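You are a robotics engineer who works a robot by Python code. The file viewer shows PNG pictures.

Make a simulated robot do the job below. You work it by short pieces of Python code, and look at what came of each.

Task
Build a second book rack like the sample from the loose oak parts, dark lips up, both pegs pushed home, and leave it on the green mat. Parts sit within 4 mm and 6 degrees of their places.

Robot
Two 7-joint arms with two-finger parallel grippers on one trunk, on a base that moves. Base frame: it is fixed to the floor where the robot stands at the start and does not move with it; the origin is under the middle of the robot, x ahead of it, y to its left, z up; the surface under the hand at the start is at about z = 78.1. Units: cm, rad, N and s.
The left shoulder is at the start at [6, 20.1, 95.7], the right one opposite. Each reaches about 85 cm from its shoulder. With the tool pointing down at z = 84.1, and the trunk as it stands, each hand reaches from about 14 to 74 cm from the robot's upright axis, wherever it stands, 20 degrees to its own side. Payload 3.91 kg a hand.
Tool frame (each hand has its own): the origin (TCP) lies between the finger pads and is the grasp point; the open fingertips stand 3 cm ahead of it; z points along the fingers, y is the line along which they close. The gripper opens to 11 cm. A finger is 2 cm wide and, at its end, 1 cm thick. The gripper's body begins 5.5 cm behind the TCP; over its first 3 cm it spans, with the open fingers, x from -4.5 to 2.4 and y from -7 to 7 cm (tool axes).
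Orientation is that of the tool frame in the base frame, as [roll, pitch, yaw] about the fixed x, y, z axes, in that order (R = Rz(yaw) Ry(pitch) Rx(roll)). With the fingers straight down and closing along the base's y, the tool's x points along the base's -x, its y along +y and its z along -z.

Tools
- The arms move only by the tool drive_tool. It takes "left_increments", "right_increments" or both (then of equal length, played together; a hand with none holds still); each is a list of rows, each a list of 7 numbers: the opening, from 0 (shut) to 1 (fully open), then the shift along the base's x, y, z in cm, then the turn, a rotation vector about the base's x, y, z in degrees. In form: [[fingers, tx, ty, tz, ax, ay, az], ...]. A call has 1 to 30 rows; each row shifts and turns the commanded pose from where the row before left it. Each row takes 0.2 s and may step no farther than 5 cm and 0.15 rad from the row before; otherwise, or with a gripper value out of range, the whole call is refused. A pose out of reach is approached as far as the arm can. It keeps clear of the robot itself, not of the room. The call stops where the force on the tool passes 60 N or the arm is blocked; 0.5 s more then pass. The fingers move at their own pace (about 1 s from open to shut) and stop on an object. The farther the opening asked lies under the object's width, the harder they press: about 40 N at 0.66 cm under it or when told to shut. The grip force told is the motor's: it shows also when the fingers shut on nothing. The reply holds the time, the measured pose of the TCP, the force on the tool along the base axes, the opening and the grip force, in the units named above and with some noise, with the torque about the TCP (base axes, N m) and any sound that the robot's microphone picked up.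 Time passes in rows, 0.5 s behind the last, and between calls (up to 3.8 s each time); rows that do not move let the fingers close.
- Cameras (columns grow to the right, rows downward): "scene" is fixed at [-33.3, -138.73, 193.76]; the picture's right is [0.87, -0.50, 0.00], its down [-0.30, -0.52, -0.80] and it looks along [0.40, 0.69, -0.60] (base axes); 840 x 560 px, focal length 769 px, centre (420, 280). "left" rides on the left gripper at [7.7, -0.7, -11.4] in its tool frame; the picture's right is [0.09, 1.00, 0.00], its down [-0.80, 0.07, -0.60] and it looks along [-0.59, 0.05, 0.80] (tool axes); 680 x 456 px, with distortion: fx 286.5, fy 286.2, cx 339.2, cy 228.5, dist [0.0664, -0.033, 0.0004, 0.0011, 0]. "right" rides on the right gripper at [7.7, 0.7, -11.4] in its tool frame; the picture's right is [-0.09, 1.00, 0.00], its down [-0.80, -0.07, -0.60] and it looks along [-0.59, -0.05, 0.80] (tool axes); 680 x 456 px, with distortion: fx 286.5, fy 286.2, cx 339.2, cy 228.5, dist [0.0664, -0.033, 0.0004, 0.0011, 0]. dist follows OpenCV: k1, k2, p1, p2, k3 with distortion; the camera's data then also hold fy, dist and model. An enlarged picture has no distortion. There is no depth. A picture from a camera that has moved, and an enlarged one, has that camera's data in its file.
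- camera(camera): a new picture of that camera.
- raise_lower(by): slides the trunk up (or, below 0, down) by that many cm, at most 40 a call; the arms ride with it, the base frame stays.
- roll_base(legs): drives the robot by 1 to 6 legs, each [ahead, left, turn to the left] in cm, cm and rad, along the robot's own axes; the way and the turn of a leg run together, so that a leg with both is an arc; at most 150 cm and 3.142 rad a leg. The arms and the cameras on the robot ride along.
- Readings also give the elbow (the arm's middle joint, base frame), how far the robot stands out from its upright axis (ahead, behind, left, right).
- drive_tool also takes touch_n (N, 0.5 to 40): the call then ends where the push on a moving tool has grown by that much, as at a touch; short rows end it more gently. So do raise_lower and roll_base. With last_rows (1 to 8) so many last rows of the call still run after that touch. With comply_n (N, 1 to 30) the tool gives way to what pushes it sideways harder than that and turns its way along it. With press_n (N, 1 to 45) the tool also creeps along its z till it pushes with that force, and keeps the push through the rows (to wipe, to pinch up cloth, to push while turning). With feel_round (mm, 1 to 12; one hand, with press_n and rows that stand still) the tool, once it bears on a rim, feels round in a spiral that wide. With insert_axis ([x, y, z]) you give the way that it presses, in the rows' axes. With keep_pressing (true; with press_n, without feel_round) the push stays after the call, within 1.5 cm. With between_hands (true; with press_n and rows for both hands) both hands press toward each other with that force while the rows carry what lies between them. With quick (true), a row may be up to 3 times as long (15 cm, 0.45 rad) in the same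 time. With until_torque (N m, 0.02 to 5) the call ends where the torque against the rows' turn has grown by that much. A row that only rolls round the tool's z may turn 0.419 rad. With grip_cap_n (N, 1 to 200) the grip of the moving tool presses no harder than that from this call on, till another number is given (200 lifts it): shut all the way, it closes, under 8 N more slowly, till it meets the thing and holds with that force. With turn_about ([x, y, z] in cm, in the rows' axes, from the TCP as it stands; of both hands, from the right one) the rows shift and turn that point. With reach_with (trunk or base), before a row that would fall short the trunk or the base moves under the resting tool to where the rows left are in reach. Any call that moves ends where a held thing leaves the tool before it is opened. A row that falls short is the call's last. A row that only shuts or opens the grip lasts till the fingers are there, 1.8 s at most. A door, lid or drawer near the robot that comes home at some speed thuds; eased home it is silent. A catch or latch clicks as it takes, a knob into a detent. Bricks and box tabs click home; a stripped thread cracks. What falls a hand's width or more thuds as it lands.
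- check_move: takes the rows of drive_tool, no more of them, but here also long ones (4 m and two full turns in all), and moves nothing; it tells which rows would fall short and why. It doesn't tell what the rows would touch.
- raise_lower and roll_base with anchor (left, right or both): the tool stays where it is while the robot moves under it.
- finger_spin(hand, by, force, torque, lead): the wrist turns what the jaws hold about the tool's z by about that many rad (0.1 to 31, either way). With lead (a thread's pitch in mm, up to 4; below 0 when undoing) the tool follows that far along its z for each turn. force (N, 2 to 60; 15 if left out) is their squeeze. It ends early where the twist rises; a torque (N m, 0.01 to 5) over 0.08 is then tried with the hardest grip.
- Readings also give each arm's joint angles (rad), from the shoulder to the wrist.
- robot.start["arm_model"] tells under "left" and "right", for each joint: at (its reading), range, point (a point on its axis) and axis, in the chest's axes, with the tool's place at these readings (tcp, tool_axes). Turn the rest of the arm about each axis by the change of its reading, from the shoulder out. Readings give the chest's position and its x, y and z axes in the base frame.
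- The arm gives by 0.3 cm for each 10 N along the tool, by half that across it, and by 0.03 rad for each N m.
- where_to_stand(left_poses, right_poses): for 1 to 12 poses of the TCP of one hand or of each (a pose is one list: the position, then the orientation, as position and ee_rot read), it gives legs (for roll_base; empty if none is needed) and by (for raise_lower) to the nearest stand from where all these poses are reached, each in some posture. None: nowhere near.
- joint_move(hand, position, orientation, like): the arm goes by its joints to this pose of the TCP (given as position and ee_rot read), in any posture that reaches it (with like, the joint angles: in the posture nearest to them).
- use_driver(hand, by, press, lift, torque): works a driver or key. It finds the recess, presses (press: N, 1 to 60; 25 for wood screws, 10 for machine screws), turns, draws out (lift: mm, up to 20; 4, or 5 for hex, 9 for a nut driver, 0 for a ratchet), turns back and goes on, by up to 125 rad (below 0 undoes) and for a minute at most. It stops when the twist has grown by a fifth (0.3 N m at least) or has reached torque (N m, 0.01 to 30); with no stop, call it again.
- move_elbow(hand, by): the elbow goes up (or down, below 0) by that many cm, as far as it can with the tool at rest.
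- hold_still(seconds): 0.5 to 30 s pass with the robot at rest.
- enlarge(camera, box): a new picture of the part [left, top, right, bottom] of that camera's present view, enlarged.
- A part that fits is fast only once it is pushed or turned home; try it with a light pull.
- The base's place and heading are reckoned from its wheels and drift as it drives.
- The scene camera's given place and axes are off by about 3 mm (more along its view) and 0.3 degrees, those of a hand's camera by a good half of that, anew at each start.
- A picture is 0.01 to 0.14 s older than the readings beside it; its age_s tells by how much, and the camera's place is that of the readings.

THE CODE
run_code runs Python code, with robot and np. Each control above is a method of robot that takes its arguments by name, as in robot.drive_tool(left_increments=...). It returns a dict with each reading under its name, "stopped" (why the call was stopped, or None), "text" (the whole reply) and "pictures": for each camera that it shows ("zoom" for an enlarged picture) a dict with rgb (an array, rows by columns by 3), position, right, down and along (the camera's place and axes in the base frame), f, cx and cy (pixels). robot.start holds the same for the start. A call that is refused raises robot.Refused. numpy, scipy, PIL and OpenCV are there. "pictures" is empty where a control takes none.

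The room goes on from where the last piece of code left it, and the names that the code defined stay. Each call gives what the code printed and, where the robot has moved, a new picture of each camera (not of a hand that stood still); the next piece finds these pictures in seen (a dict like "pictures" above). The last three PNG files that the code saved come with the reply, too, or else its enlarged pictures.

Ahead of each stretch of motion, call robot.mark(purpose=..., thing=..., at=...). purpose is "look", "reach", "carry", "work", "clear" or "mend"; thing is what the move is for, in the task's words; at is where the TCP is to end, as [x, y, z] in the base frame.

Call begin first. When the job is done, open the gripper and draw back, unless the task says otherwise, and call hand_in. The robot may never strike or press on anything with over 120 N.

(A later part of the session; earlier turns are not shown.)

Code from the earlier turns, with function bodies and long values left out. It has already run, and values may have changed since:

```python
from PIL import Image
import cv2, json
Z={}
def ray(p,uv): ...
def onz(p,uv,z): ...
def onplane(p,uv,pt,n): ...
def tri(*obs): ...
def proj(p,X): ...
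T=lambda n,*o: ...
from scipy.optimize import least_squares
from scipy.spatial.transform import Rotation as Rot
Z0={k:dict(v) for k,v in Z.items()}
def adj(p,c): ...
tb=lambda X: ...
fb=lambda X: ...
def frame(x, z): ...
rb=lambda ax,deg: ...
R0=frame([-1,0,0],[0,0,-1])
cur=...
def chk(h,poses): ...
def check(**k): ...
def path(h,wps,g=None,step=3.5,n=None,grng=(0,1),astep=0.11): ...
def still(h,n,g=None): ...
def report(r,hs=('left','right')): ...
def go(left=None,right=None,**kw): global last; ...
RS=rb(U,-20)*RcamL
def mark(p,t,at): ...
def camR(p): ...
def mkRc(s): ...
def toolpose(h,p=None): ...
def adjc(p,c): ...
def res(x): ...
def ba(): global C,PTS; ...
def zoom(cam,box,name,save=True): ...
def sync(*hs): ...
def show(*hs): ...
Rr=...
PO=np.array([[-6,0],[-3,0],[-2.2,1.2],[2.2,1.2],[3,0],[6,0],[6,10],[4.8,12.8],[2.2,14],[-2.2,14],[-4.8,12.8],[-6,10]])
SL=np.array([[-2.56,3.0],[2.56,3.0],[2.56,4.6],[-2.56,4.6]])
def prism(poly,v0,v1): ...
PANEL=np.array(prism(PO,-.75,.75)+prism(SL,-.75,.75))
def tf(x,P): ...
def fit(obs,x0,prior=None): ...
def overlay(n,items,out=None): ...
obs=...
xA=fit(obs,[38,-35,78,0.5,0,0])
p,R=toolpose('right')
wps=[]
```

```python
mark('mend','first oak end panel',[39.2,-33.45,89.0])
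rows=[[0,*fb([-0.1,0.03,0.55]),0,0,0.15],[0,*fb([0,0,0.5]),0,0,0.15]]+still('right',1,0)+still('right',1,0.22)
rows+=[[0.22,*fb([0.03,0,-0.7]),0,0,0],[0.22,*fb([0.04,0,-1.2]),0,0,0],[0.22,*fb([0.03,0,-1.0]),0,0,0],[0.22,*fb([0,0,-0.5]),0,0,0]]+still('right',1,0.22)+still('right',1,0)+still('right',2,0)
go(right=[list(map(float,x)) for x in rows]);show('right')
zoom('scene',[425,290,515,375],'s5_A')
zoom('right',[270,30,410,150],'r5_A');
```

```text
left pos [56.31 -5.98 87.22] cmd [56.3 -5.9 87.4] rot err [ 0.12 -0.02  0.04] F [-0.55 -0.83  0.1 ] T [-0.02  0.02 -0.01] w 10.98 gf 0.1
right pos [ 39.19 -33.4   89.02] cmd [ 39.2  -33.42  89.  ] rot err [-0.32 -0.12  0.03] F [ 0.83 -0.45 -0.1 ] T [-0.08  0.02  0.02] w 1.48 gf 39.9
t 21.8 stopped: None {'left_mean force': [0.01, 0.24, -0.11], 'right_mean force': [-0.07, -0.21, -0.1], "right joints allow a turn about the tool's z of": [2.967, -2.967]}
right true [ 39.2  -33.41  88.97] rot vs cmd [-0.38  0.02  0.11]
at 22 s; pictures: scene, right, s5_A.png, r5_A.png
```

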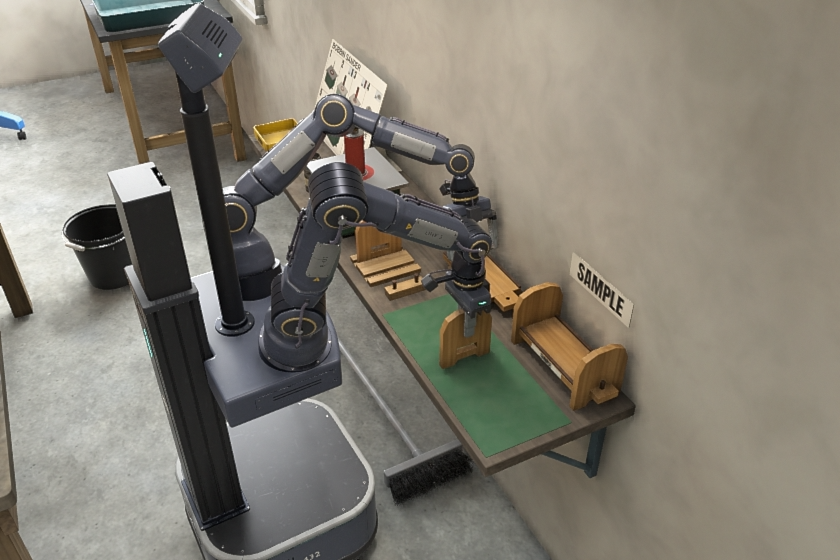

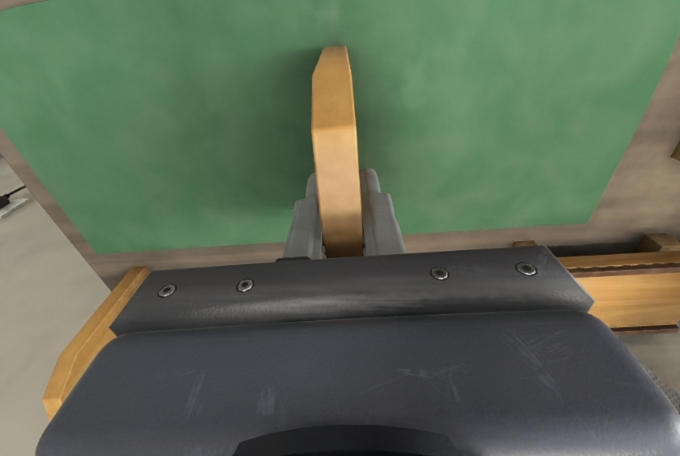

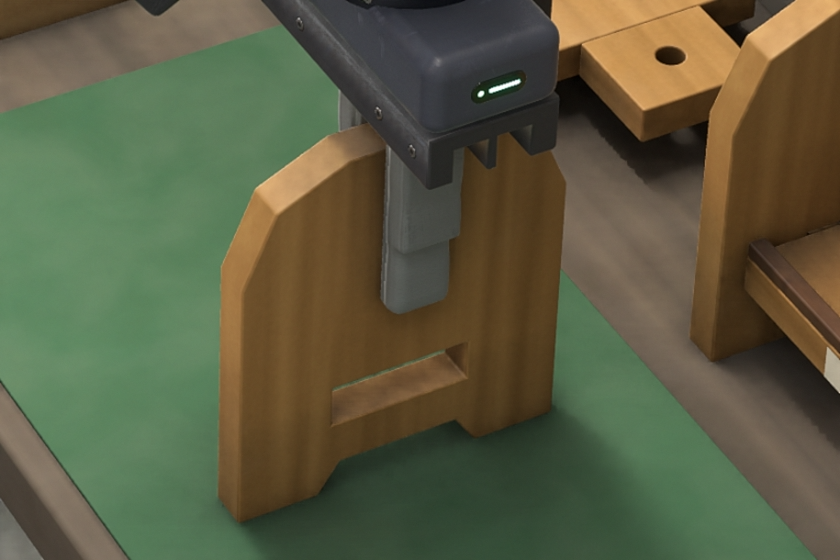

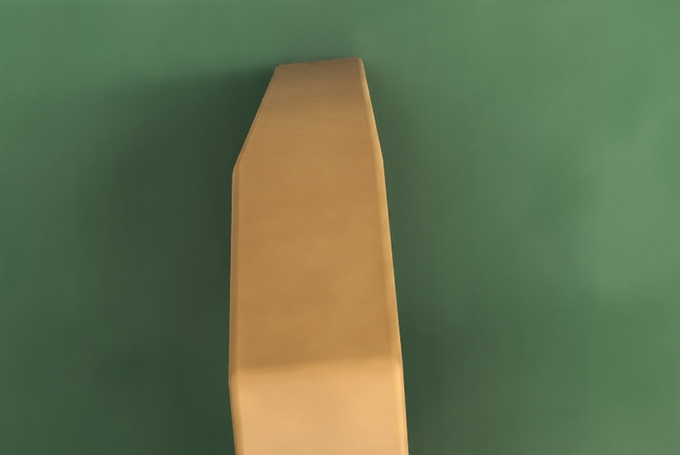

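```python
for uv in[(159,14),(591,58),(233,448),(419,452)]: print(uv,tb(onz('l3',uv,82.0)),tb(onz(Z0['l3'],uv,82.0)))
p,R=toolpose('left');print(tb(p))
for y in(-5.49,5.49):
    print(proj('l3',p+R.apply([1,y,3])),proj(Z0['l3'],p+R.apply([1,y,3])),proj('l3',p+R.apply([-1,y,3])))
p,R=toolpose('right',Z0['r1'])
for y in(-2.295,2.295):
    print(proj('r1',p+R.apply([1,y,3])),proj(Z0['r1'],p+R.apply([1,y,3])),proj('r1',p+R.apply([-1,y,3])))
```

```text
(159, 14) [51.65  0.08 82.  ] [51.45  0.01 82.  ]
(591, 58) [61.57  0.1  82.  ] [61.41  0.07 82.  ]
(233, 448) [ 51.36 -20.67  82.  ] [ 51.24 -20.81  82.  ]
(419, 452) [ 61.69 -19.73  82.  ] [ 61.61 -19.84  82.  ]
[56.18 -5.9  87.34]
[[153.32 280.58]] [[158.84 278.47]] [[161.51 338.98]]
[[514.65 308.69]] [[519.62 307.51]] [[497.35 363.28]]
[[269.96 303.48]] [[260.22 300.47]] [[280.07 357.95]]
[[418.19 291.31]] [[410.63 287.97]] [[418.04 347.43]]
at 22 s; pictures: none, as the robot has not moved
```

```python
mark('carry','first oak end panel',[39.2,-40.5,88.9])
Rr=path('right',[([39.2,-33.45,89.7],R0),([39.2,-35,90.3],R0),([39.2,-39.3,90.3],R0),([39.2,-40.5,89.5],R0)],step=1.1)
go(right=Rr+still('right',3));show('right')
zoom('right',[270,30,410,150],'r6_A');
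mark('reach','oak shelf',[56.48,-7.9,81.8])
sync('left');cur['left'][2]=1.0
go(left=path('left',[([56.45,-6.6,85.4],RS),([56.48,-7.9,81.8],RS)],step=1.2),touch_n=6);show()
zoom('left',[170,0,520,260],'l6');
```

```text
left pos [56.31 -5.98 87.22] cmd [56.3 -5.9 87.4] rot err [ 0.12 -0.02  0.04] F [0.49 0.13 0.8 ] T [ 0.01 -0.01  0.02] w 10.98 gf 0.1
right pos [ 39.07 -40.44  89.28] cmd [ 39.2 -40.5  89.5] rot err [-0.21 -0.    0.33] F [ 0.26 -1.09 -1.  ] T [-0.02 -0.03  0.01] w 1.48 gf 40.6
t 24.7 stopped: None {'left_mean force': [-0.14, -0.06, 0.12], 'right_mean force': [-0.39, -0.03, -1.8], "right joints allow a turn about the tool's z of": [3.316, -2.793]}
right true [ 39.11 -40.43  89.57] rot vs cmd [-0.13  0.08  0.42]
left pos [56.71 -8.06 81.66] cmd [56.48 -7.9  81.8 ] rot err [ 0.12 -0.02  0.04] F [-0.69 -0.24 -0.6 ] T [ 0.    0.   -0.01] w 10.98 gf 0.2
right pos [ 39.08 -40.44  89.28] cmd [ 39.2 -40.5  89.5] rot err [-0.09 -0.    0.27] F [-0.42  0.38 -1.9 ] T [0.02 0.   0.  ] w 1.48 gf 40.2
t 28.0 stopped: None {"left joints allow a turn about the tool's z of": [2.269, -4.538]}
left true [56.58 -7.94 81.75] rot vs cmd [ 0.02  0.01 -0.11]
right true [ 39.11 -40.43  89.57] rot vs cmd [-0.13  0.08  0.42]
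at 28 s; pictures: scene, right, left, r6_A.png, l6.png
```

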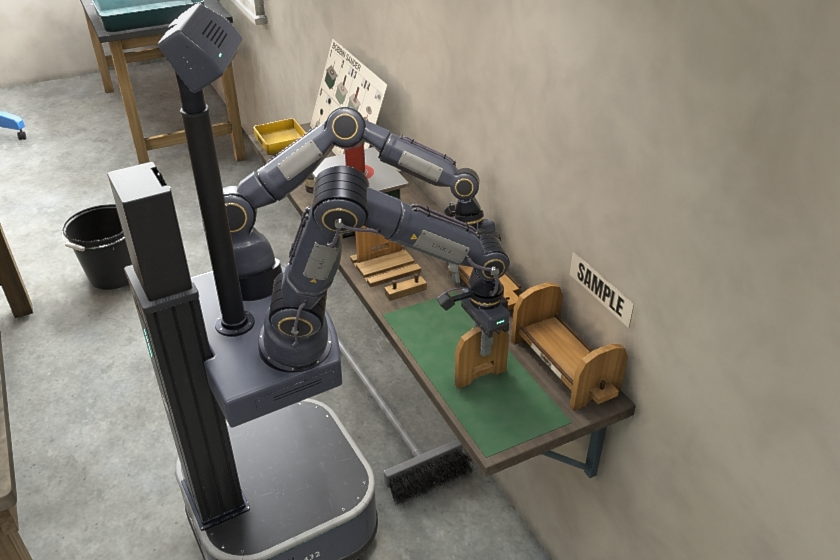

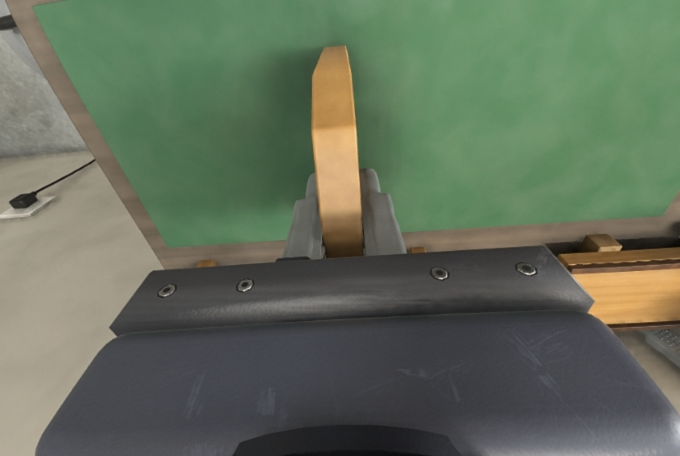

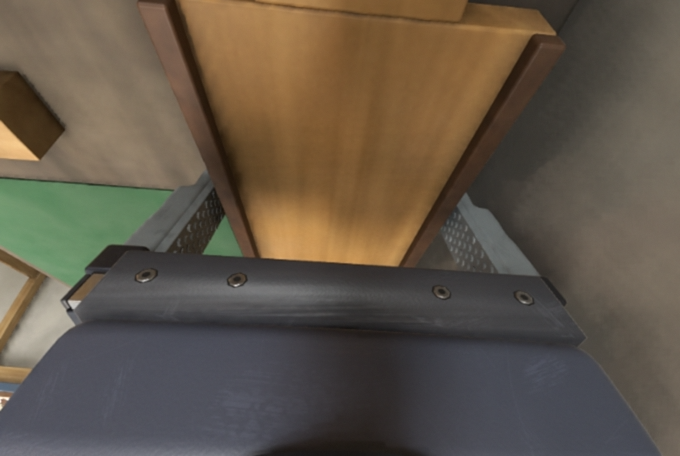

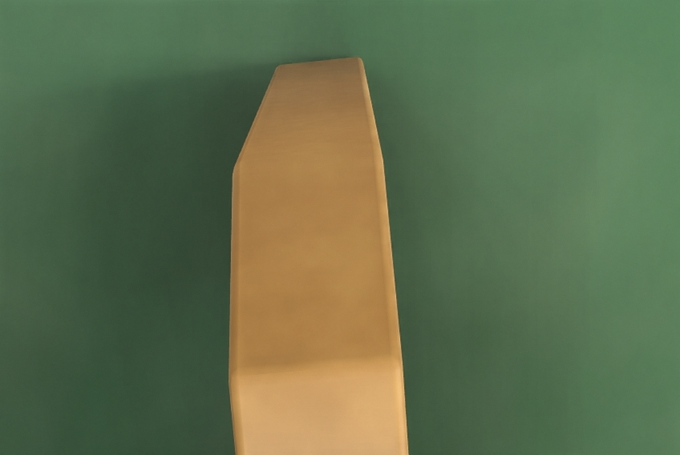

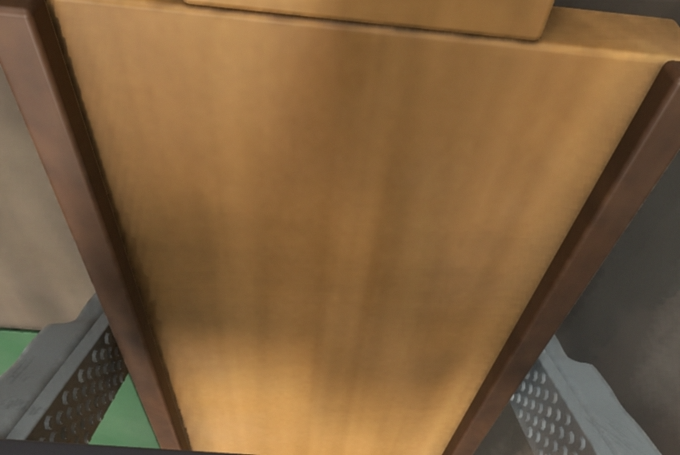

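```python
mark('reach','oak shelf',[56.5,-7.9,81.8])
Rr=[[0,*fb([0.03,0,-0.3]),0,0,-0.1],[0,*fb([0.03,0,-0.3]),0,0,-0.1],[0,*fb([0,0,-0.2]),0,0,0]]
go(left=still('left',4,0),right=[list(map(float,x)) for x in Rr]);show()
zoom('left',[120,0,580,260],'l7a');
mark('carry','oak shelf',[39.2,-21.8,82.9])
go(left=path('left',[([56.3,-7.9,83.2],RS),([54.5,-8.1,85.8],RS)],step=0.9)+still('left',2));show()
zoom('left',[120,0,580,260],'l7b');
```

```text
left pos [56.61 -7.89 81.72] cmd [56.48 -7.9  81.8 ] rot err [ 0.12 -0.09  0.06] F [ 0.63 -0.46  0.2 ] T [ 0.2   0.12 -0.01] w 9.98 gf 39.5
right pos [ 39.24 -40.35  88.95] cmd [ 39.26 -40.5   88.7 ] rot err [-0.21  0.06 -0.04] F [-2.63  0.34  8.1 ] T [0.01 0.03 0.  ] w 1.48 gf 39.3
t 29.1 stopped: None {"left joints allow a turn about the tool's z of": [2.269, -4.538], "right joints allow a turn about the tool's z of": [3.316, -2.793]}
left true [56.53 -7.88 81.81] rot vs cmd [-0.02 -0.12 -0.05]
right true [ 39.17 -40.53  88.89] rot vs cmd [-0.15  0.12  0.18]
left pos [54.63 -8.07 85.76] cmd [54.5 -8.1 85.8] rot err [-0.28 -0.09  0.12] F [ 0.7  -0.06 -2.4 ] T [0.1  0.02 0.01] w 9.98 gf 39.8
right pos [ 39.25 -40.35  88.95] cmd [ 39.26 -40.5   88.7 ] rot err [-0.21  0.06 -0.04] F [-2.87 -0.67  8.3 ] T [-0.    0.07 -0.03] w 1.48 gf 40.2
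t 31.4 stopped: None {'left_mean force': [-0.6, 0.01, -2.57], 'right_mean force': [-3.04, -0.59, 7.69], "left joints allow a turn about the tool's z of": [2.269, -4.538]}
left true [54.46 -8.17 85.74] rot vs cmd [-0.17  0.05 -0.07]
right true [ 39.19 -40.53  88.89] rot vs cmd [-0.14  0.12  0.17]
at 31 s; pictures: scene, right, left, l7a.png, l7b.png
```

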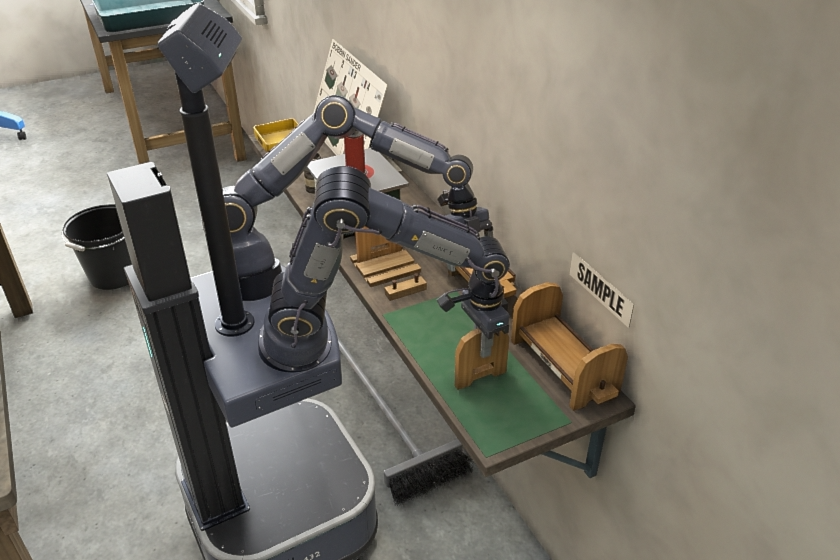

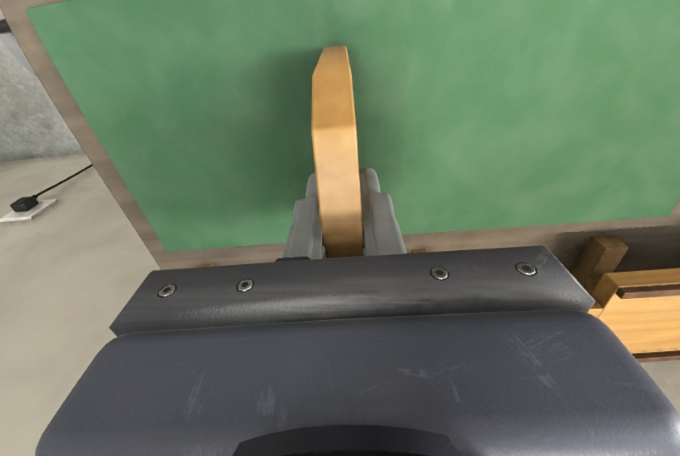

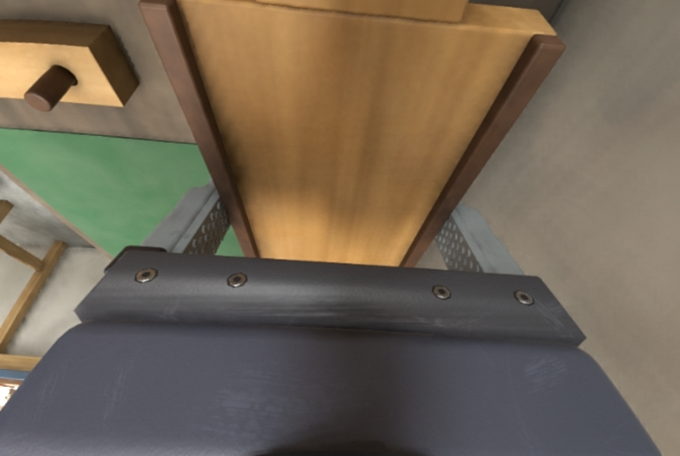

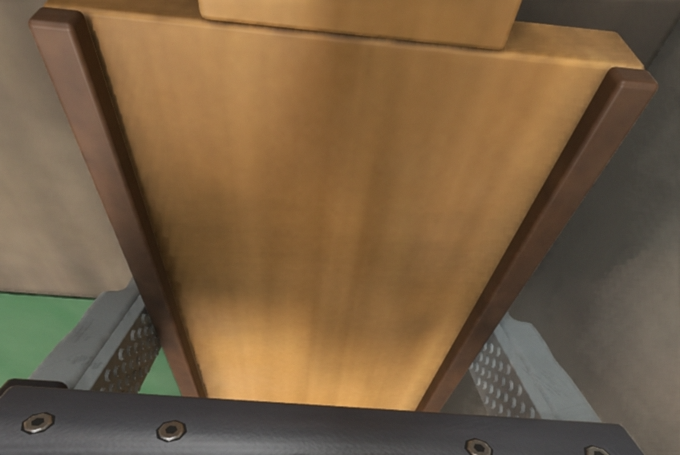

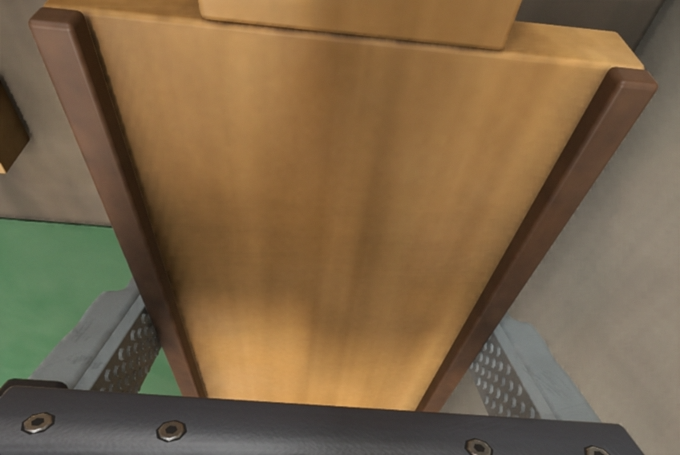

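```python
gS=toolpose('left',Z0['l7a'])
sync('left')
rows=path('left',[([48,-11,86.6],RS),([42,-18,85.8],RS),([39.2,-21.9,83.0],RS)],step=2.0)
print(robot.check_move(left_increments=rows+[[0,*map(float,fb([0,-5,0])),0,0,0]])['text'])
go(left=rows+still('left',2));show()
zoom('scene',[435,310,525,395],'s8')
zoom('right',[290,30,510,200],'r8');
```

```text
every row is in reach
left pos [ 39.41 -21.86  83.02] cmd [ 39.2 -21.9  83. ] rot err [ 0.   -0.03  0.1 ] F [ 0.18  0.31 -3.5 ] T [ 0.07 -0.06 -0.02] w 9.98 gf 39.8
right pos [ 39.27 -40.36  88.95] cmd [ 39.26 -40.5   88.7 ] rot err [-0.21  0.06 -0.04] F [-2.07 -0.62  7.4 ] T [0.05 0.03 0.06] w 1.48 gf 40.4
t 34.7 stopped: None {'left_mean force': [0.02, -0.29, -3.08], 'right_mean force': [-1.88, -0.4, 7.72], "left joints allow a turn about the tool's z of": [2.793, -4.363]}
left true [ 39.24 -21.74  83.18] rot vs cmd [ 0.01 -0.13 -0.01]
right true [ 39.2  -40.54  88.89] rot vs cmd [-0.11  0.12  0.15]
at 35 s; pictures: scene, left, s8.png, r8.png
```

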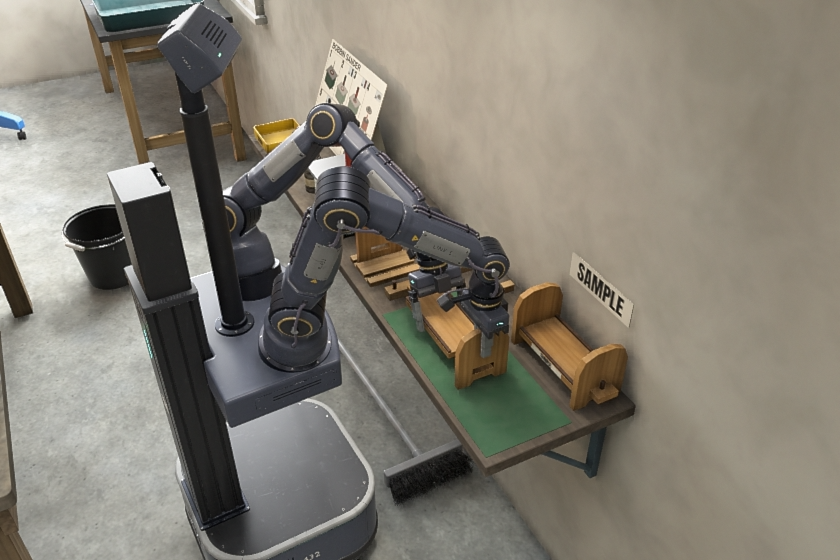

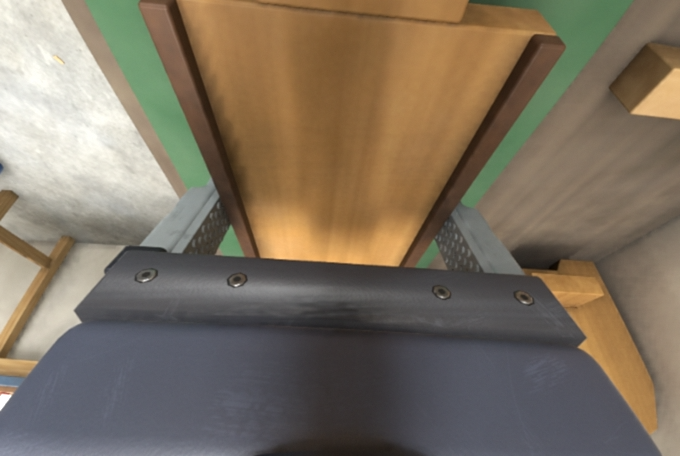

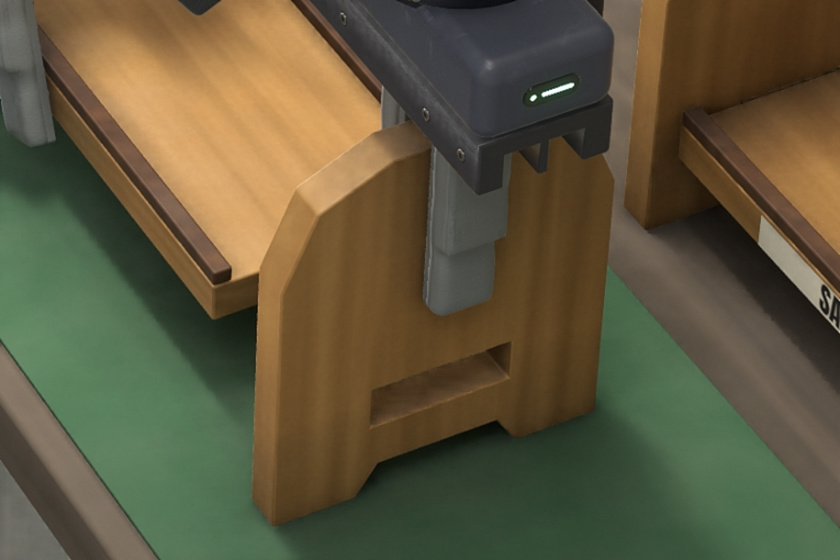

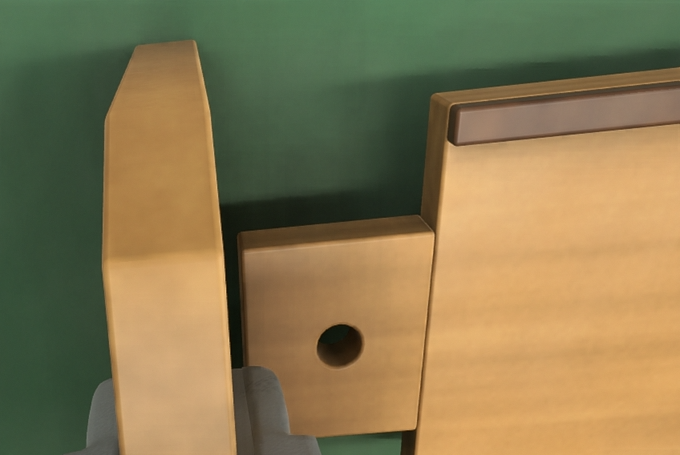

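```python
def box(u0,u1,v0,v1,z0,z1): return prism(np.array([[u0,z0],[u1,z0],[u1,z1],[u0,z1]]),v0,v1)
def circ(c,r,n=16):
    t=np.linspace(0,2*np.pi,n+1);P=np.array(c)+np.c_[r*np.cos(t),r*np.sin(t),0*t];return [[list(P[i]),list(P[i+1])] for i in range(n)]
SHELF=np.array(box(-5,5,-10.53,10.53,-.75,.75)+box(-2.5,2.5,-14.78,-10.53,-.75,.75)+box(-2.5,2.5,10.53,14.78,-.75,.75)+box(-5,-4.4,-10.43,10.43,.75,1.25)+box(4.4,5,-10.43,10.43,.75,1.25)+circ([0,12.57,.75],.55)+circ([0,-12.57,.75],.55))
obsA=[('s8',[-6,-.75,0],(273,526)),('s8',[-6,.75,0],(252,501)),('s8',[6,-.75,0],(595,408)),('s8',[-3,-.75,0],(357,497)),('s8',[3,-.75,0],(516,437)),('s8',[6,-.75,10],(614,181)),('s8',[-6,-.75,10],(281,295)),('s8',[-6,.75,10],(260,269)),('s8',[-4.8,-.75,12.8],(319,215)),('s8',[-4.8,.75,12.8],(297,189)),
('s8',[-2.56,-.75,4.6],(371,391)),('s8',[2.56,-.75,4.6],(511,341)),('s8',[2.56,-.75,3],(510,377)),('s8',[-2.56,-.75,3],(370,428)),
('r8',[-6,-.75,0],(135,45)),('r8',[-6,.75,0],(196,40)),('r8',[-6,-.75,10],(105,118)),('r8',[-6,.75,10],(210,109)),('r8',[-4.8,-.75,12.8],(102,264)),('r8',[-4.8,.75,12.8],(223,253))]
xA=fit(obsA,[39.2,-40.5,78.1,0,0,0])
obsS=[('s8',[-5,-10.53,-.75],(214,320)),('s8',[-5,-10.43,1.25],(215,274)),('s8',[-4.4,-10.43,1.25],(231,268)),
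('r8',[-5,-10.53,-.75],(431,93)),('r8',[-2.5,-14.78,-.75],(238,232)),('r8',[-2.5,-14.78,.75],(241,249)),('r8',[-2.5,-10.53,.75],(435,232)),('r8',[-2.5,-10.53,-.75],(420,214)),('r8',[2.5,-10.53,.75],(416,430)),('r8',[0,-12.57,.75],(340,345.5)),('r8',[-4.4,-10.43,1.25],(455,146))]
xS=fit(obsS,[39.2,-24.2,82.05,0,0,0],prior=[1,1,1,.005,.005,.005])
print('tenon tip',tb(tf(xS,[0,-14.78,0])),'slot',tb(tf(xA,[0,.75,3.8])))
p,R=toolpose('left');D=R*gS[1].inv()
print('kinematic tip',tb(p+D.apply(fb([56.53,-25.2,80.68])-gS[0])))
for n in('s8','r8'): overlay(n,[(xA,PANEL,(255,0,0)),(xS,SHELF,(0,0,255))])
```

```text
pose [ 39.07 -40.48  78.13] [-0.01  0.02  0.36] rms 1.5989022140863438
pose [ 39.22 -24.36  82.07] [0.42 0.78 0.11] rms 1.4710768505294238
tenon tip [[ 39.25 -39.14  81.96]] slot [[ 39.06 -39.73  81.93]]
kinematic tip [ 39.25 -39.05  82.05]
at 35 s; pictures: s8_o.png, r8_o.png
```

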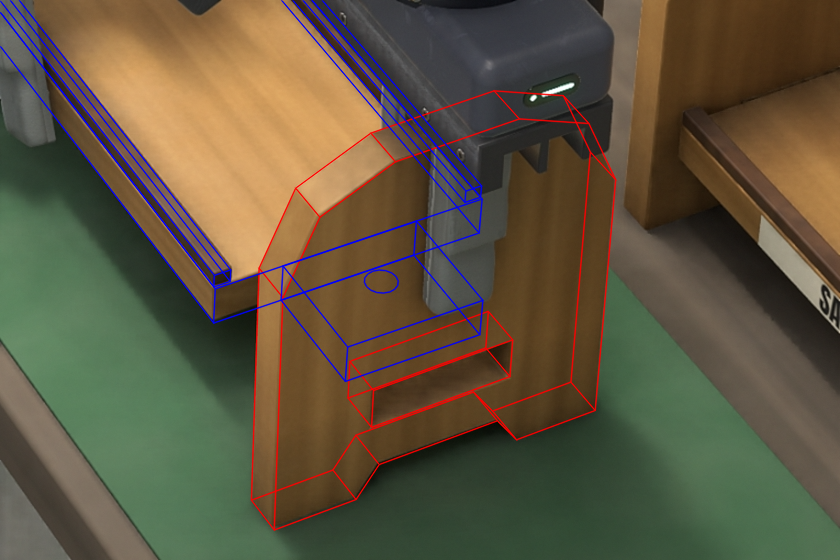

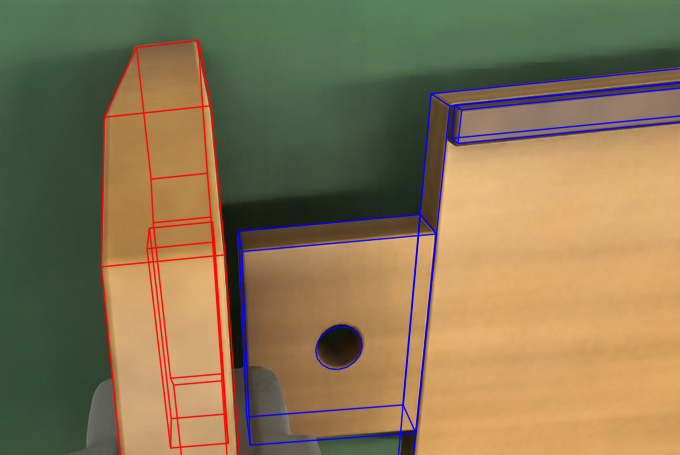

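```python
from scipy.ndimage import map_coordinates, gaussian_filter
def edgepts(n,A,Bq,rng=5,m=14):
    """find image edge points near the projected 3D segment (base coords)"""
    if 'g' not in Z[n]: Z[n]['g']=np.stack([gaussian_filter(Z[n]['rgb'][...,c].astype(float),0.8) for c in range(3)])
    G=Z[n]['g'];q=proj(n,np.array([A,Bq]));d=q[1]-q[0];L=np.linalg.norm(d);d/=L;nr=np.array([-d[1],d[0]]);out=[]
    ss=np.arange(-rng,rng+.01,.25)
    for t in np.linspace(.12,.88,m):
        c=q[0]+d*L*t
        if not(6<c[0]<G.shape[2]-6 and 6<c[1]<G.shape[1]-6): continue
        pr=0
        for k in(-2,-1,0,1,2):
            P=c+d*k+ss[:,None]*nr;pr=pr+np.stack([map_coordinates(G[ch],[P[:,1],P[:,0]],order=1) for ch in range(3)])
        g=np.linalg.norm(gaussian_filter(pr,(0,2),order=(0,1),mode='nearest'),axis=0);i=g.argmax()
        if 0<i<len(ss)-1: out.append(c+ss[i]*nr)
    return np.array(out)
def lres(n,A,Bq,pts):
    q=proj(n,np.array([A,Bq]));d=q[1]-q[0];d/=np.linalg.norm(d);return (pts-q[0])@np.array([-d[1],d[0]])
def efit(segf,x0,prior,rng=5,verbose=True):
    x=np.array(x0,float);x00=x.copy()
    for it in range(2):
        S=segf(x);E=[edgepts(n,*tf(x[:6],[a_,b_]),rng=rng if it==0 else 3.5) for n,a_,b_ in S]
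        def parts(x): return [lres(n,*tf(x[:6],[a_,b_]),e) if len(e) else np.zeros(0) for (n,a_,b_),e in zip(segf(x),E)]
        x=least_squares(lambda x:np.r_[np.concatenate(parts(x))/2.0,(x-x00)/np.array(prior)],x,loss='soft_l1').x
    if verbose: print('pose',x[:3],np.degrees(x[3:6]),x[6:],'\n res',np.array([r.mean() if len(r) else np.nan for r in parts(x)]))
    return x
def segA(x,s='s8',r_='r8'):
    w,t,sw,z0,z1=x[6:11]
    return [(s,[-w,t,0],[-w,t,10]),(s,[w,-t,0],[w,-t,6]),(s,[-w,-t,0],[-3,-t,0]),(s,[3,-t,0],[w,-t,0]),(s,[-w,-t,0],[-w,t,0]),(s,[-w,-t,0],[-w,-t,10]),
    (s,[-sw,-t,z1],[sw,-t,z1]),(s,[-sw,-t,z0],[sw,-t,z0]),(s,[-sw,-t,z0],[-sw,-t,z1]),(s,[sw,-t,z0],[sw,-t,z1]),
    (r_,[-w,-t,0],[-w,t,0]),(r_,[-w,-t,0],[-w,-t,10]),(r_,[-w,t,0],[-w,t,10]),(r_,[-w,-t,10],[-4.8,-t,12.8]),(r_,[-w,t,10],[-4.8,t,12.8])]
xa=efit(segA,np.r_[xA,6,.75,2.56,3,4.6],[1,1,1,.005,.002,.005,.03,.02,.1,.1,.1])
def segS(x,s='s8',r_='r8'):
    tw,th,L,TL,lh=x[6:11]
    return [(s,[-5,-L,-.75],[-5,-1,-.75]),(s,[-5,-L,-.75],[-3.5,-L,-.75]),(s,[-5,-L,.75],[-5,-1,.75]),(s,[-4.4,-10,lh],[-4.4,-1,lh]),(s,[4.4,-4,.75],[4.4,1,.75]),
    (r_,[-5,-L,-.75],[-5,-6,-.75]),(r_,[-tw,-TL,-th],[-tw,-L,-th]),(r_,[tw,-13.3,th],[tw,-L,th]),(r_,[-tw,-TL,-th],[.5,-TL,-th]),(r_,[-5,-L,-.75],[-2.7,-L,-.75]),(r_,[-4.4,-10.3,lh],[-4.4,-6,lh]),(r_,[-5,-10.3,.75],[-5,-6,.75])]
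xs=efit(segS,np.r_[xS[:3],0,0,0,2.5,.75,10.53,14.78,1.25],[1,1,1,.004,.004,.004,.03,.02,.02,.1,.1])
print('tenon tip',tb(tf(xs[:6],[0,-xs[9],0])),'slot',tb(tf(xa[:6],[0,.75,(xa[9]+xa[10])/2])))
```

```text
pose [ 39.   -40.55  78.27] [-0.18  0.14 -0.02] [5.97 0.73 2.56 2.82 4.51] 
 res [ 0.07  0.28 -0.22  0.15  0.19  0.28  0.1   0.12 -0.35 -0.39 -0.3  -0.43  0.39  0.23 -0.22]
pose [ 39.21 -24.38  82.05] [-0.03  1.38 -0.08] [ 2.46  0.73 10.53 14.66  1.38] 
 res [ 0.29 -1.28 -0.26 -0.61  0.1   0.92 -0.42 -0.81 -0.06  0.61  0.96 -0.68]
tenon tip [[ 39.19 -39.04  82.06]] slot [[ 39.01 -39.79  81.93]]
at 35 s; pictures: none, as the robot has not moved
```

```python
def row(h,d=(0,0,0),rv=(0,0,0),g=None): return [float(x) for x in[cur[h][2] if g is None else g,*fb(d),*fb(rv)]]
mark('work','oak shelf into first end panel',[39.05,-26.7,83.05])
rows=[row('left',[-.18,-.15,-.11]),row('left',[0,-.2,0])]+[row('left',[0,-.2,0])]*7
r=go(left=rows,touch_n=5);show()
zoom('right',[290,30,510,200],'r9');
```

```text
left pos [ 39.17 -23.51  82.99] cmd [ 39.02 -23.65  82.89] rot err [ 0.18 -0.03  0.04] F [-0.24  0.69 -2.6 ] T [0.12 0.06 0.  ] w 9.98 gf 40.2
right pos [ 39.27 -40.36  88.95] cmd [ 39.26 -40.5   88.7 ] rot err [-0.09  0.06 -0.04] F [-1.71  0.1   7.4 ] T [ 0.04  0.07 -0.01] w 1.48 gf 39.5
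t 36.9 stopped: None {"left joints allow a turn about the tool's z of": [2.793, -4.363]}
left true [ 39.16 -23.37  83.1 ] rot vs cmd [0.32 0.03 0.05]
right true [ 39.2  -40.54  88.89] rot vs cmd [-0.09  0.12  0.15]
at 37 s; pictures: scene, left, r9.png
```

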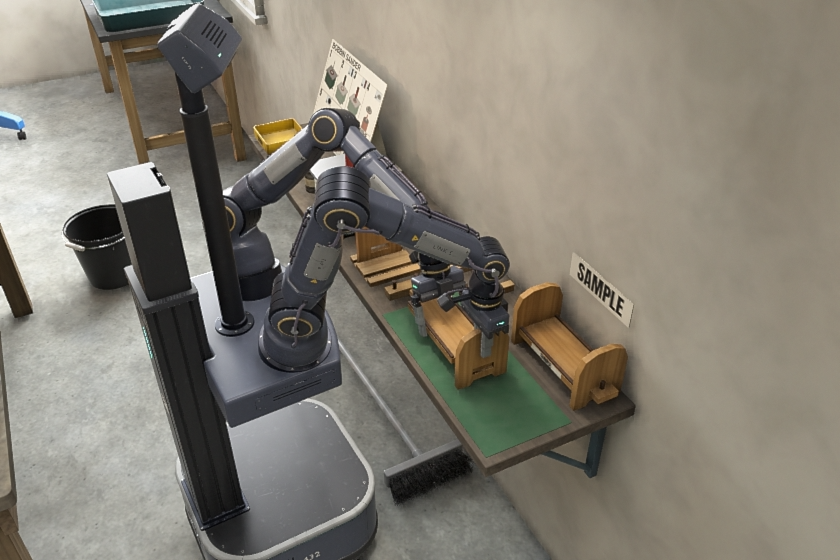

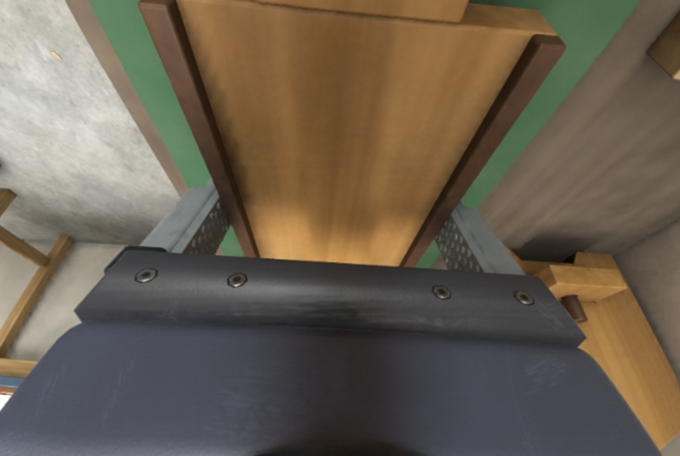

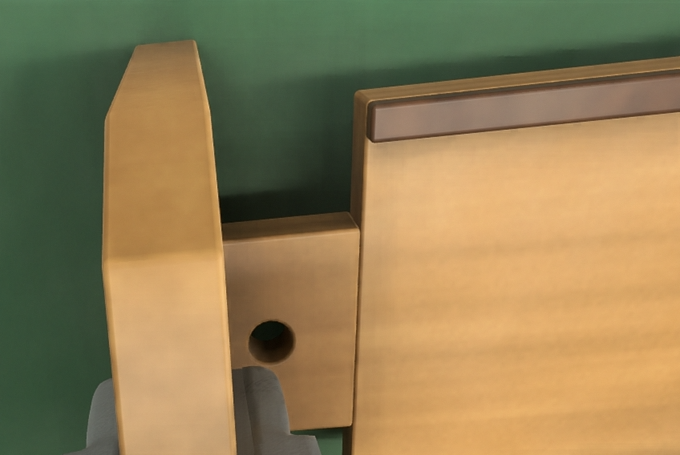

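```python
rows=[row('left',[0,-.4,0])]*6+[row('left',[0,-.2,0])]*3+[row('left',[0,-.12,0])]*5
r=go(left=rows+still('left',3),touch_n=8);show()
zoom('right',[230,30,450,200],'r10');zoom('scene',[435,320,525,405],'s10');
```

```text
left pos [ 39.29 -26.91  82.99] cmd [ 39.29 -26.91  82.99] rot err [-0.05 -0.14 -0.03] F [-0.22  0.39 -3.6 ] T [0.16 0.03 0.  ] w 9.98 gf 40.4
right pos [ 39.14 -40.55  88.92] cmd [ 39.26 -40.5   88.7 ] rot err [-0.09  0.06 -0.04] F [-0.12 -1.31 -0.5 ] T [-0.01 -0.    0.05] w 1.48 gf 39.9
t 40.4 stopped: stopped in row 15 (left hand): the force on the tool changed by as much as was asked; the commanded pose now lies on the row's line, as far along as the tool got {"left joints allow a turn about the tool's z of": [2.793, -4.189], 'stopped in row 15 (left hand)': "the force on the tool changed by as much as was asked; the commanded pose now lies on the row's line, as far along as the tool got"}
left true [ 39.24 -26.83  82.92] rot vs cmd [ 0.02 -0.1  -0.06]
right true [ 39.3  -40.56  88.93] rot vs cmd [-0.05  0.08  0.13]
at 40 s; pictures: scene, left, r10.png, s10.png
```

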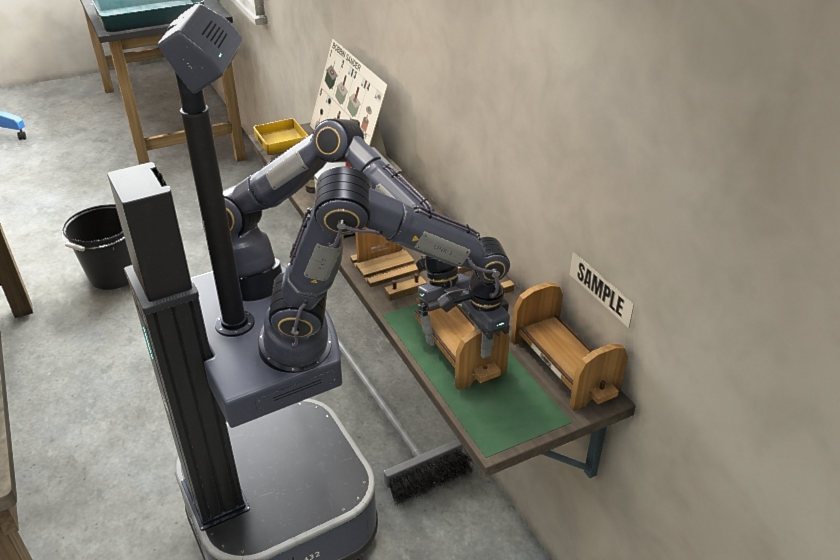

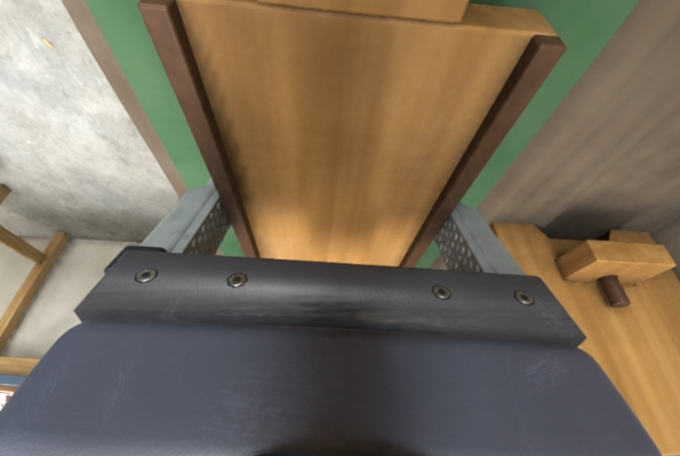

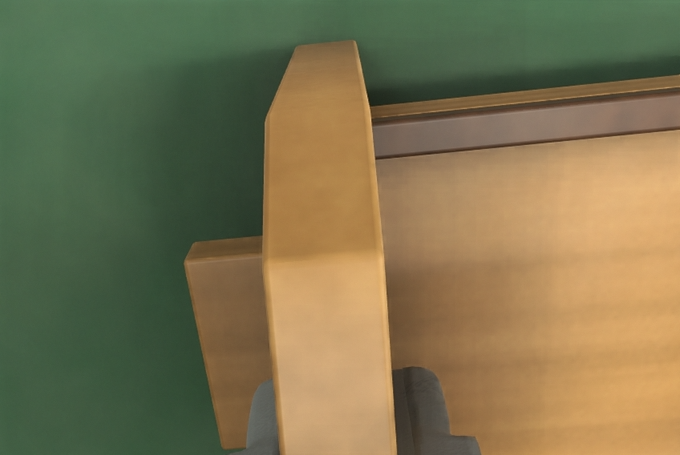

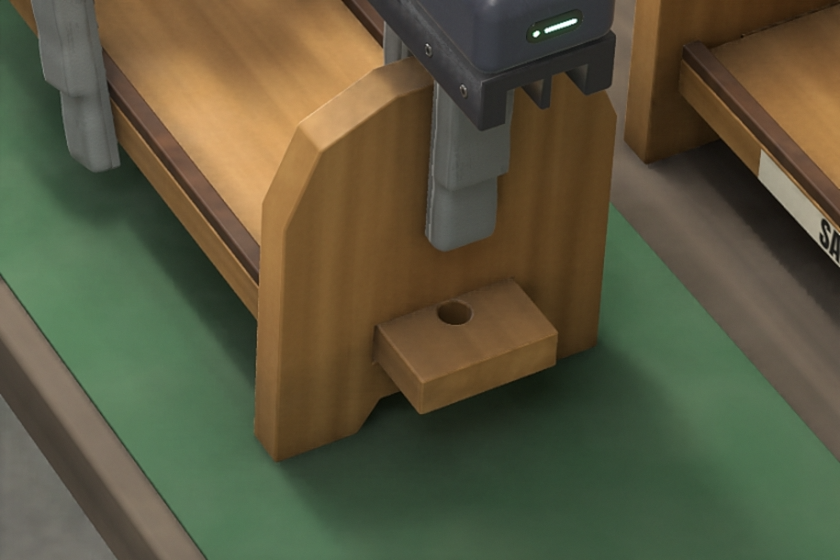

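```python
sync()
A_up=(tb(cur['right'][0]).copy(),cur['right'][1]);print(A_up[0])
piv=np.array([39.2,-41.3,78.15])
def rock(th):
    return piv+Rot.from_rotvec([np.radians(th),0,0]).apply(A_up[0]-piv)
def edge(th): return Rot.from_rotvec([np.radians(th),0,0]).apply([0,1.5,2.95])
mark('work','first oak end panel',rock(5))
ths=np.arange(0,10.01,0.5)
Rr=[row('right',rock(b_)-rock(a_),[b_-a_,0,0]) for a_,b_ in zip(ths[:-1],ths[1:])]
for i in range(3): Rr[i][3]-=0.04
Lr=[row('left',(edge(b_)-edge(a_))*[1,1,0.7]) for a_,b_ in zip(ths[:-1],ths[1:])]
r=go(Lr,Rr,until_torque=0.2);show()
print(tb(np.degrees((toolpose('right')[1]*R0.inv()).as_rotvec())))
zoom('scene',[415,290,535,405],'s11');
```

```text
[ 39.3  -40.56  88.93]
left pos [ 39.3  -27.01  82.87] cmd [ 39.3  -27.01  82.87] rot err [-0.13  0.19  0.01] F [ 0.28 -1.39 -2.  ] T [ 0.2   0.11 -0.02] w 9.98 gf 40.1
right pos [ 39.33 -41.08  89.07] cmd [ 39.33 -41.08  89.07] rot err [0. 0. 0.] F [-0.33  0.48  0.8 ] T [-0.04 -0.04  0.  ] w 1.48 gf 40.3
t 42.4 stopped: stopped in row 9 (right hand): the torque grew by the amount asked; the commanded pose is now the measured one {"left joints allow a turn about the tool's z of": [2.793, -4.189], "right joints allow a turn about the tool's z of": [3.491, -2.793], 'stopped in row 9 (right hand)': 'the torque grew by the amount asked; the commanded pose is now the measured one'}
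left true [ 39.17 -26.87  83.05] rot vs cmd [-0.09  0.29  0.03]
right true [ 39.29 -41.2   88.89] rot vs cmd [0.08 0.02 0.1 ]
[ 2.98 -0.03  0.14]
at 42 s; pictures: scene, right, s11.png
```

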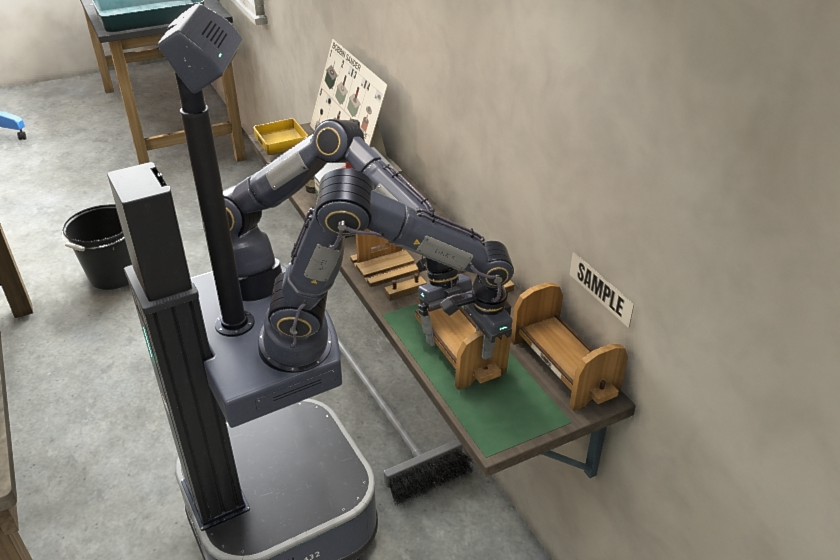

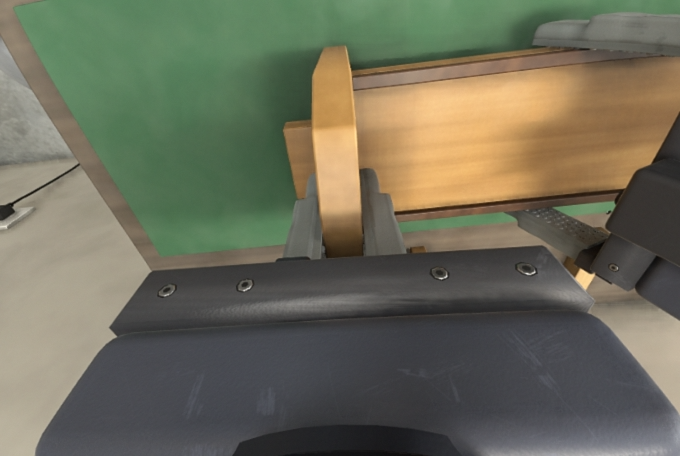

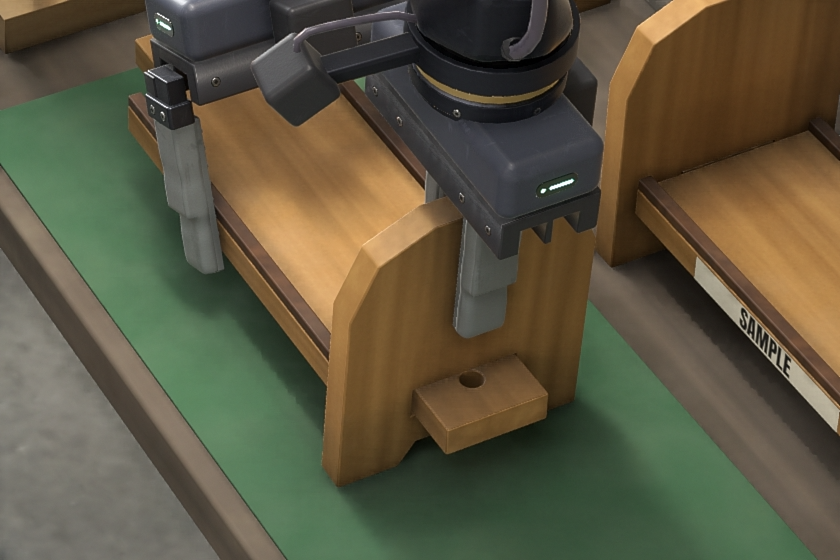

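```python
sync()
ths=np.array([3,3.33,3.67,4.0])
Rr=[row('right',rock(b_)-rock(a_)+[0,0,-0.03],[b_-a_,0,0]) for a_,b_ in zip(ths[:-1],ths[1:])]
r=go(right=Rr+still('right',4));show()
print(tb(np.degrees((toolpose('right')[1]*R0.inv()).as_rotvec())))
zoom('left',[120,0,580,260],'l12');
```

```text
left pos [ 39.29 -27.06  82.91] cmd [ 39.17 -26.87  83.05] rot err [ 0.19 -0.1   0.15] F [ 0.02 -2.   -1.2 ] T [0.3  0.16 0.04] w 9.98 gf 39.9
right pos [ 39.36 -41.24  89.01] cmd [ 39.29 -41.38  88.8 ] rot err [-0.34  0.04  0.02] F [-2.27  2.87  0.  ] T [-0.24 -0.15  0.  ] w 1.48 gf 39.8
t 43.9 stopped: None {'left_mean force': [0.19, -2.8, -1.63], 'right_mean force': [-0.76, 2.59, -0.09], "right joints allow a turn about the tool's z of": [3.491, -2.793]}
left true [ 39.31 -26.92  83.15] rot vs cmd [ 0.24 -0.04  0.01]
right true [ 39.18 -41.19  88.97] rot vs cmd [-0.44  0.05  0.08]
[3.54 0.02 0.22]
at 44 s; pictures: scene, l12.png
```

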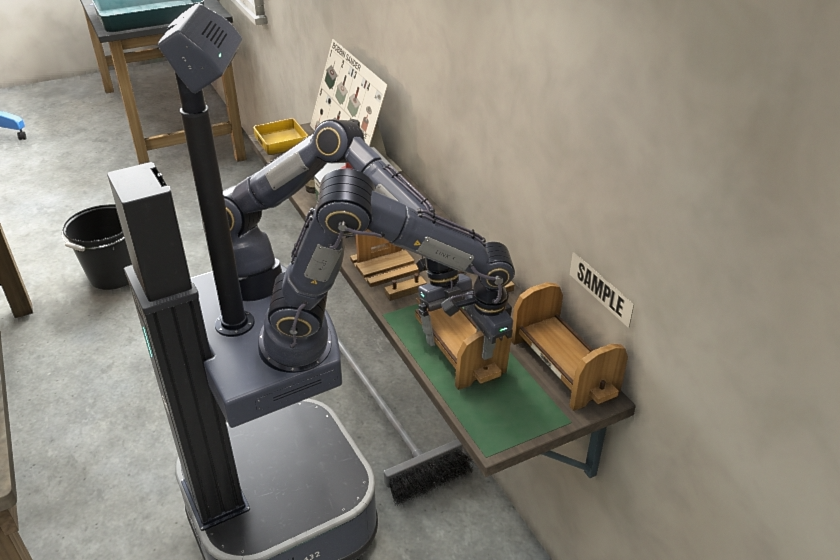

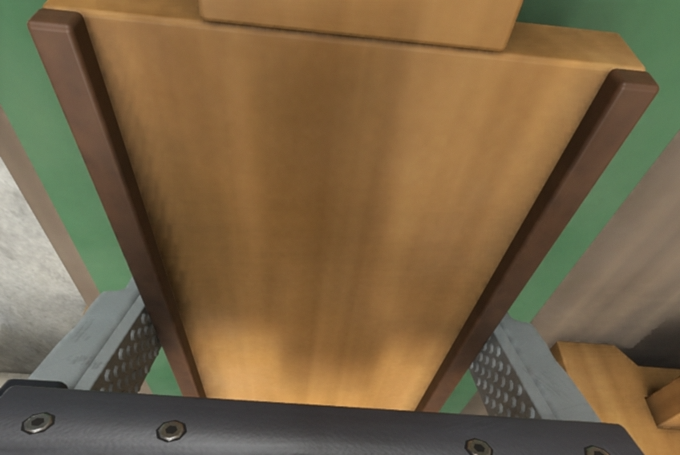

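```python
mark('clear','oak shelf',[39.3,-24.3,90.3])
zoom('right',[230,0,680,260],'r12')
r=go(left=still('left',2,1.0));show()
zoom('left',[120,0,580,260],'l13');zoom('right',[230,0,680,260],'r13');
```

```text
left pos [ 39.3  -26.99  82.92] cmd [ 39.17 -26.87  83.05] rot err [ 0.19 -0.1   0.15] F [-0.37 -0.52 -0.2 ] T [0.01 0.01 0.03] w 11.01 gf 0.1
right pos [ 39.38 -41.28  89.02] cmd [ 39.29 -41.38  88.8 ] rot err [-0.28  0.09  0.08] F [-0.89  1.55  0.  ] T [-0.17 -0.1   0.07] w 1.48 gf 40.0
t 45.3 stopped: None {'left_mean force': [-0.49, -1.23, 0.14], 'right_mean force': [-0.56, 2.5, -0.01], "left joints allow a turn about the tool's z of": [2.793, -4.189]}
left true [ 39.27 -26.91  83.05] rot vs cmd [ 0.26 -0.08  0.02]
right true [ 39.39 -41.23  89.  ] rot vs cmd [-0.24 -0.03  0.12]
at 45 s; pictures: scene, left, r12.png, l13.png, r13.png
```

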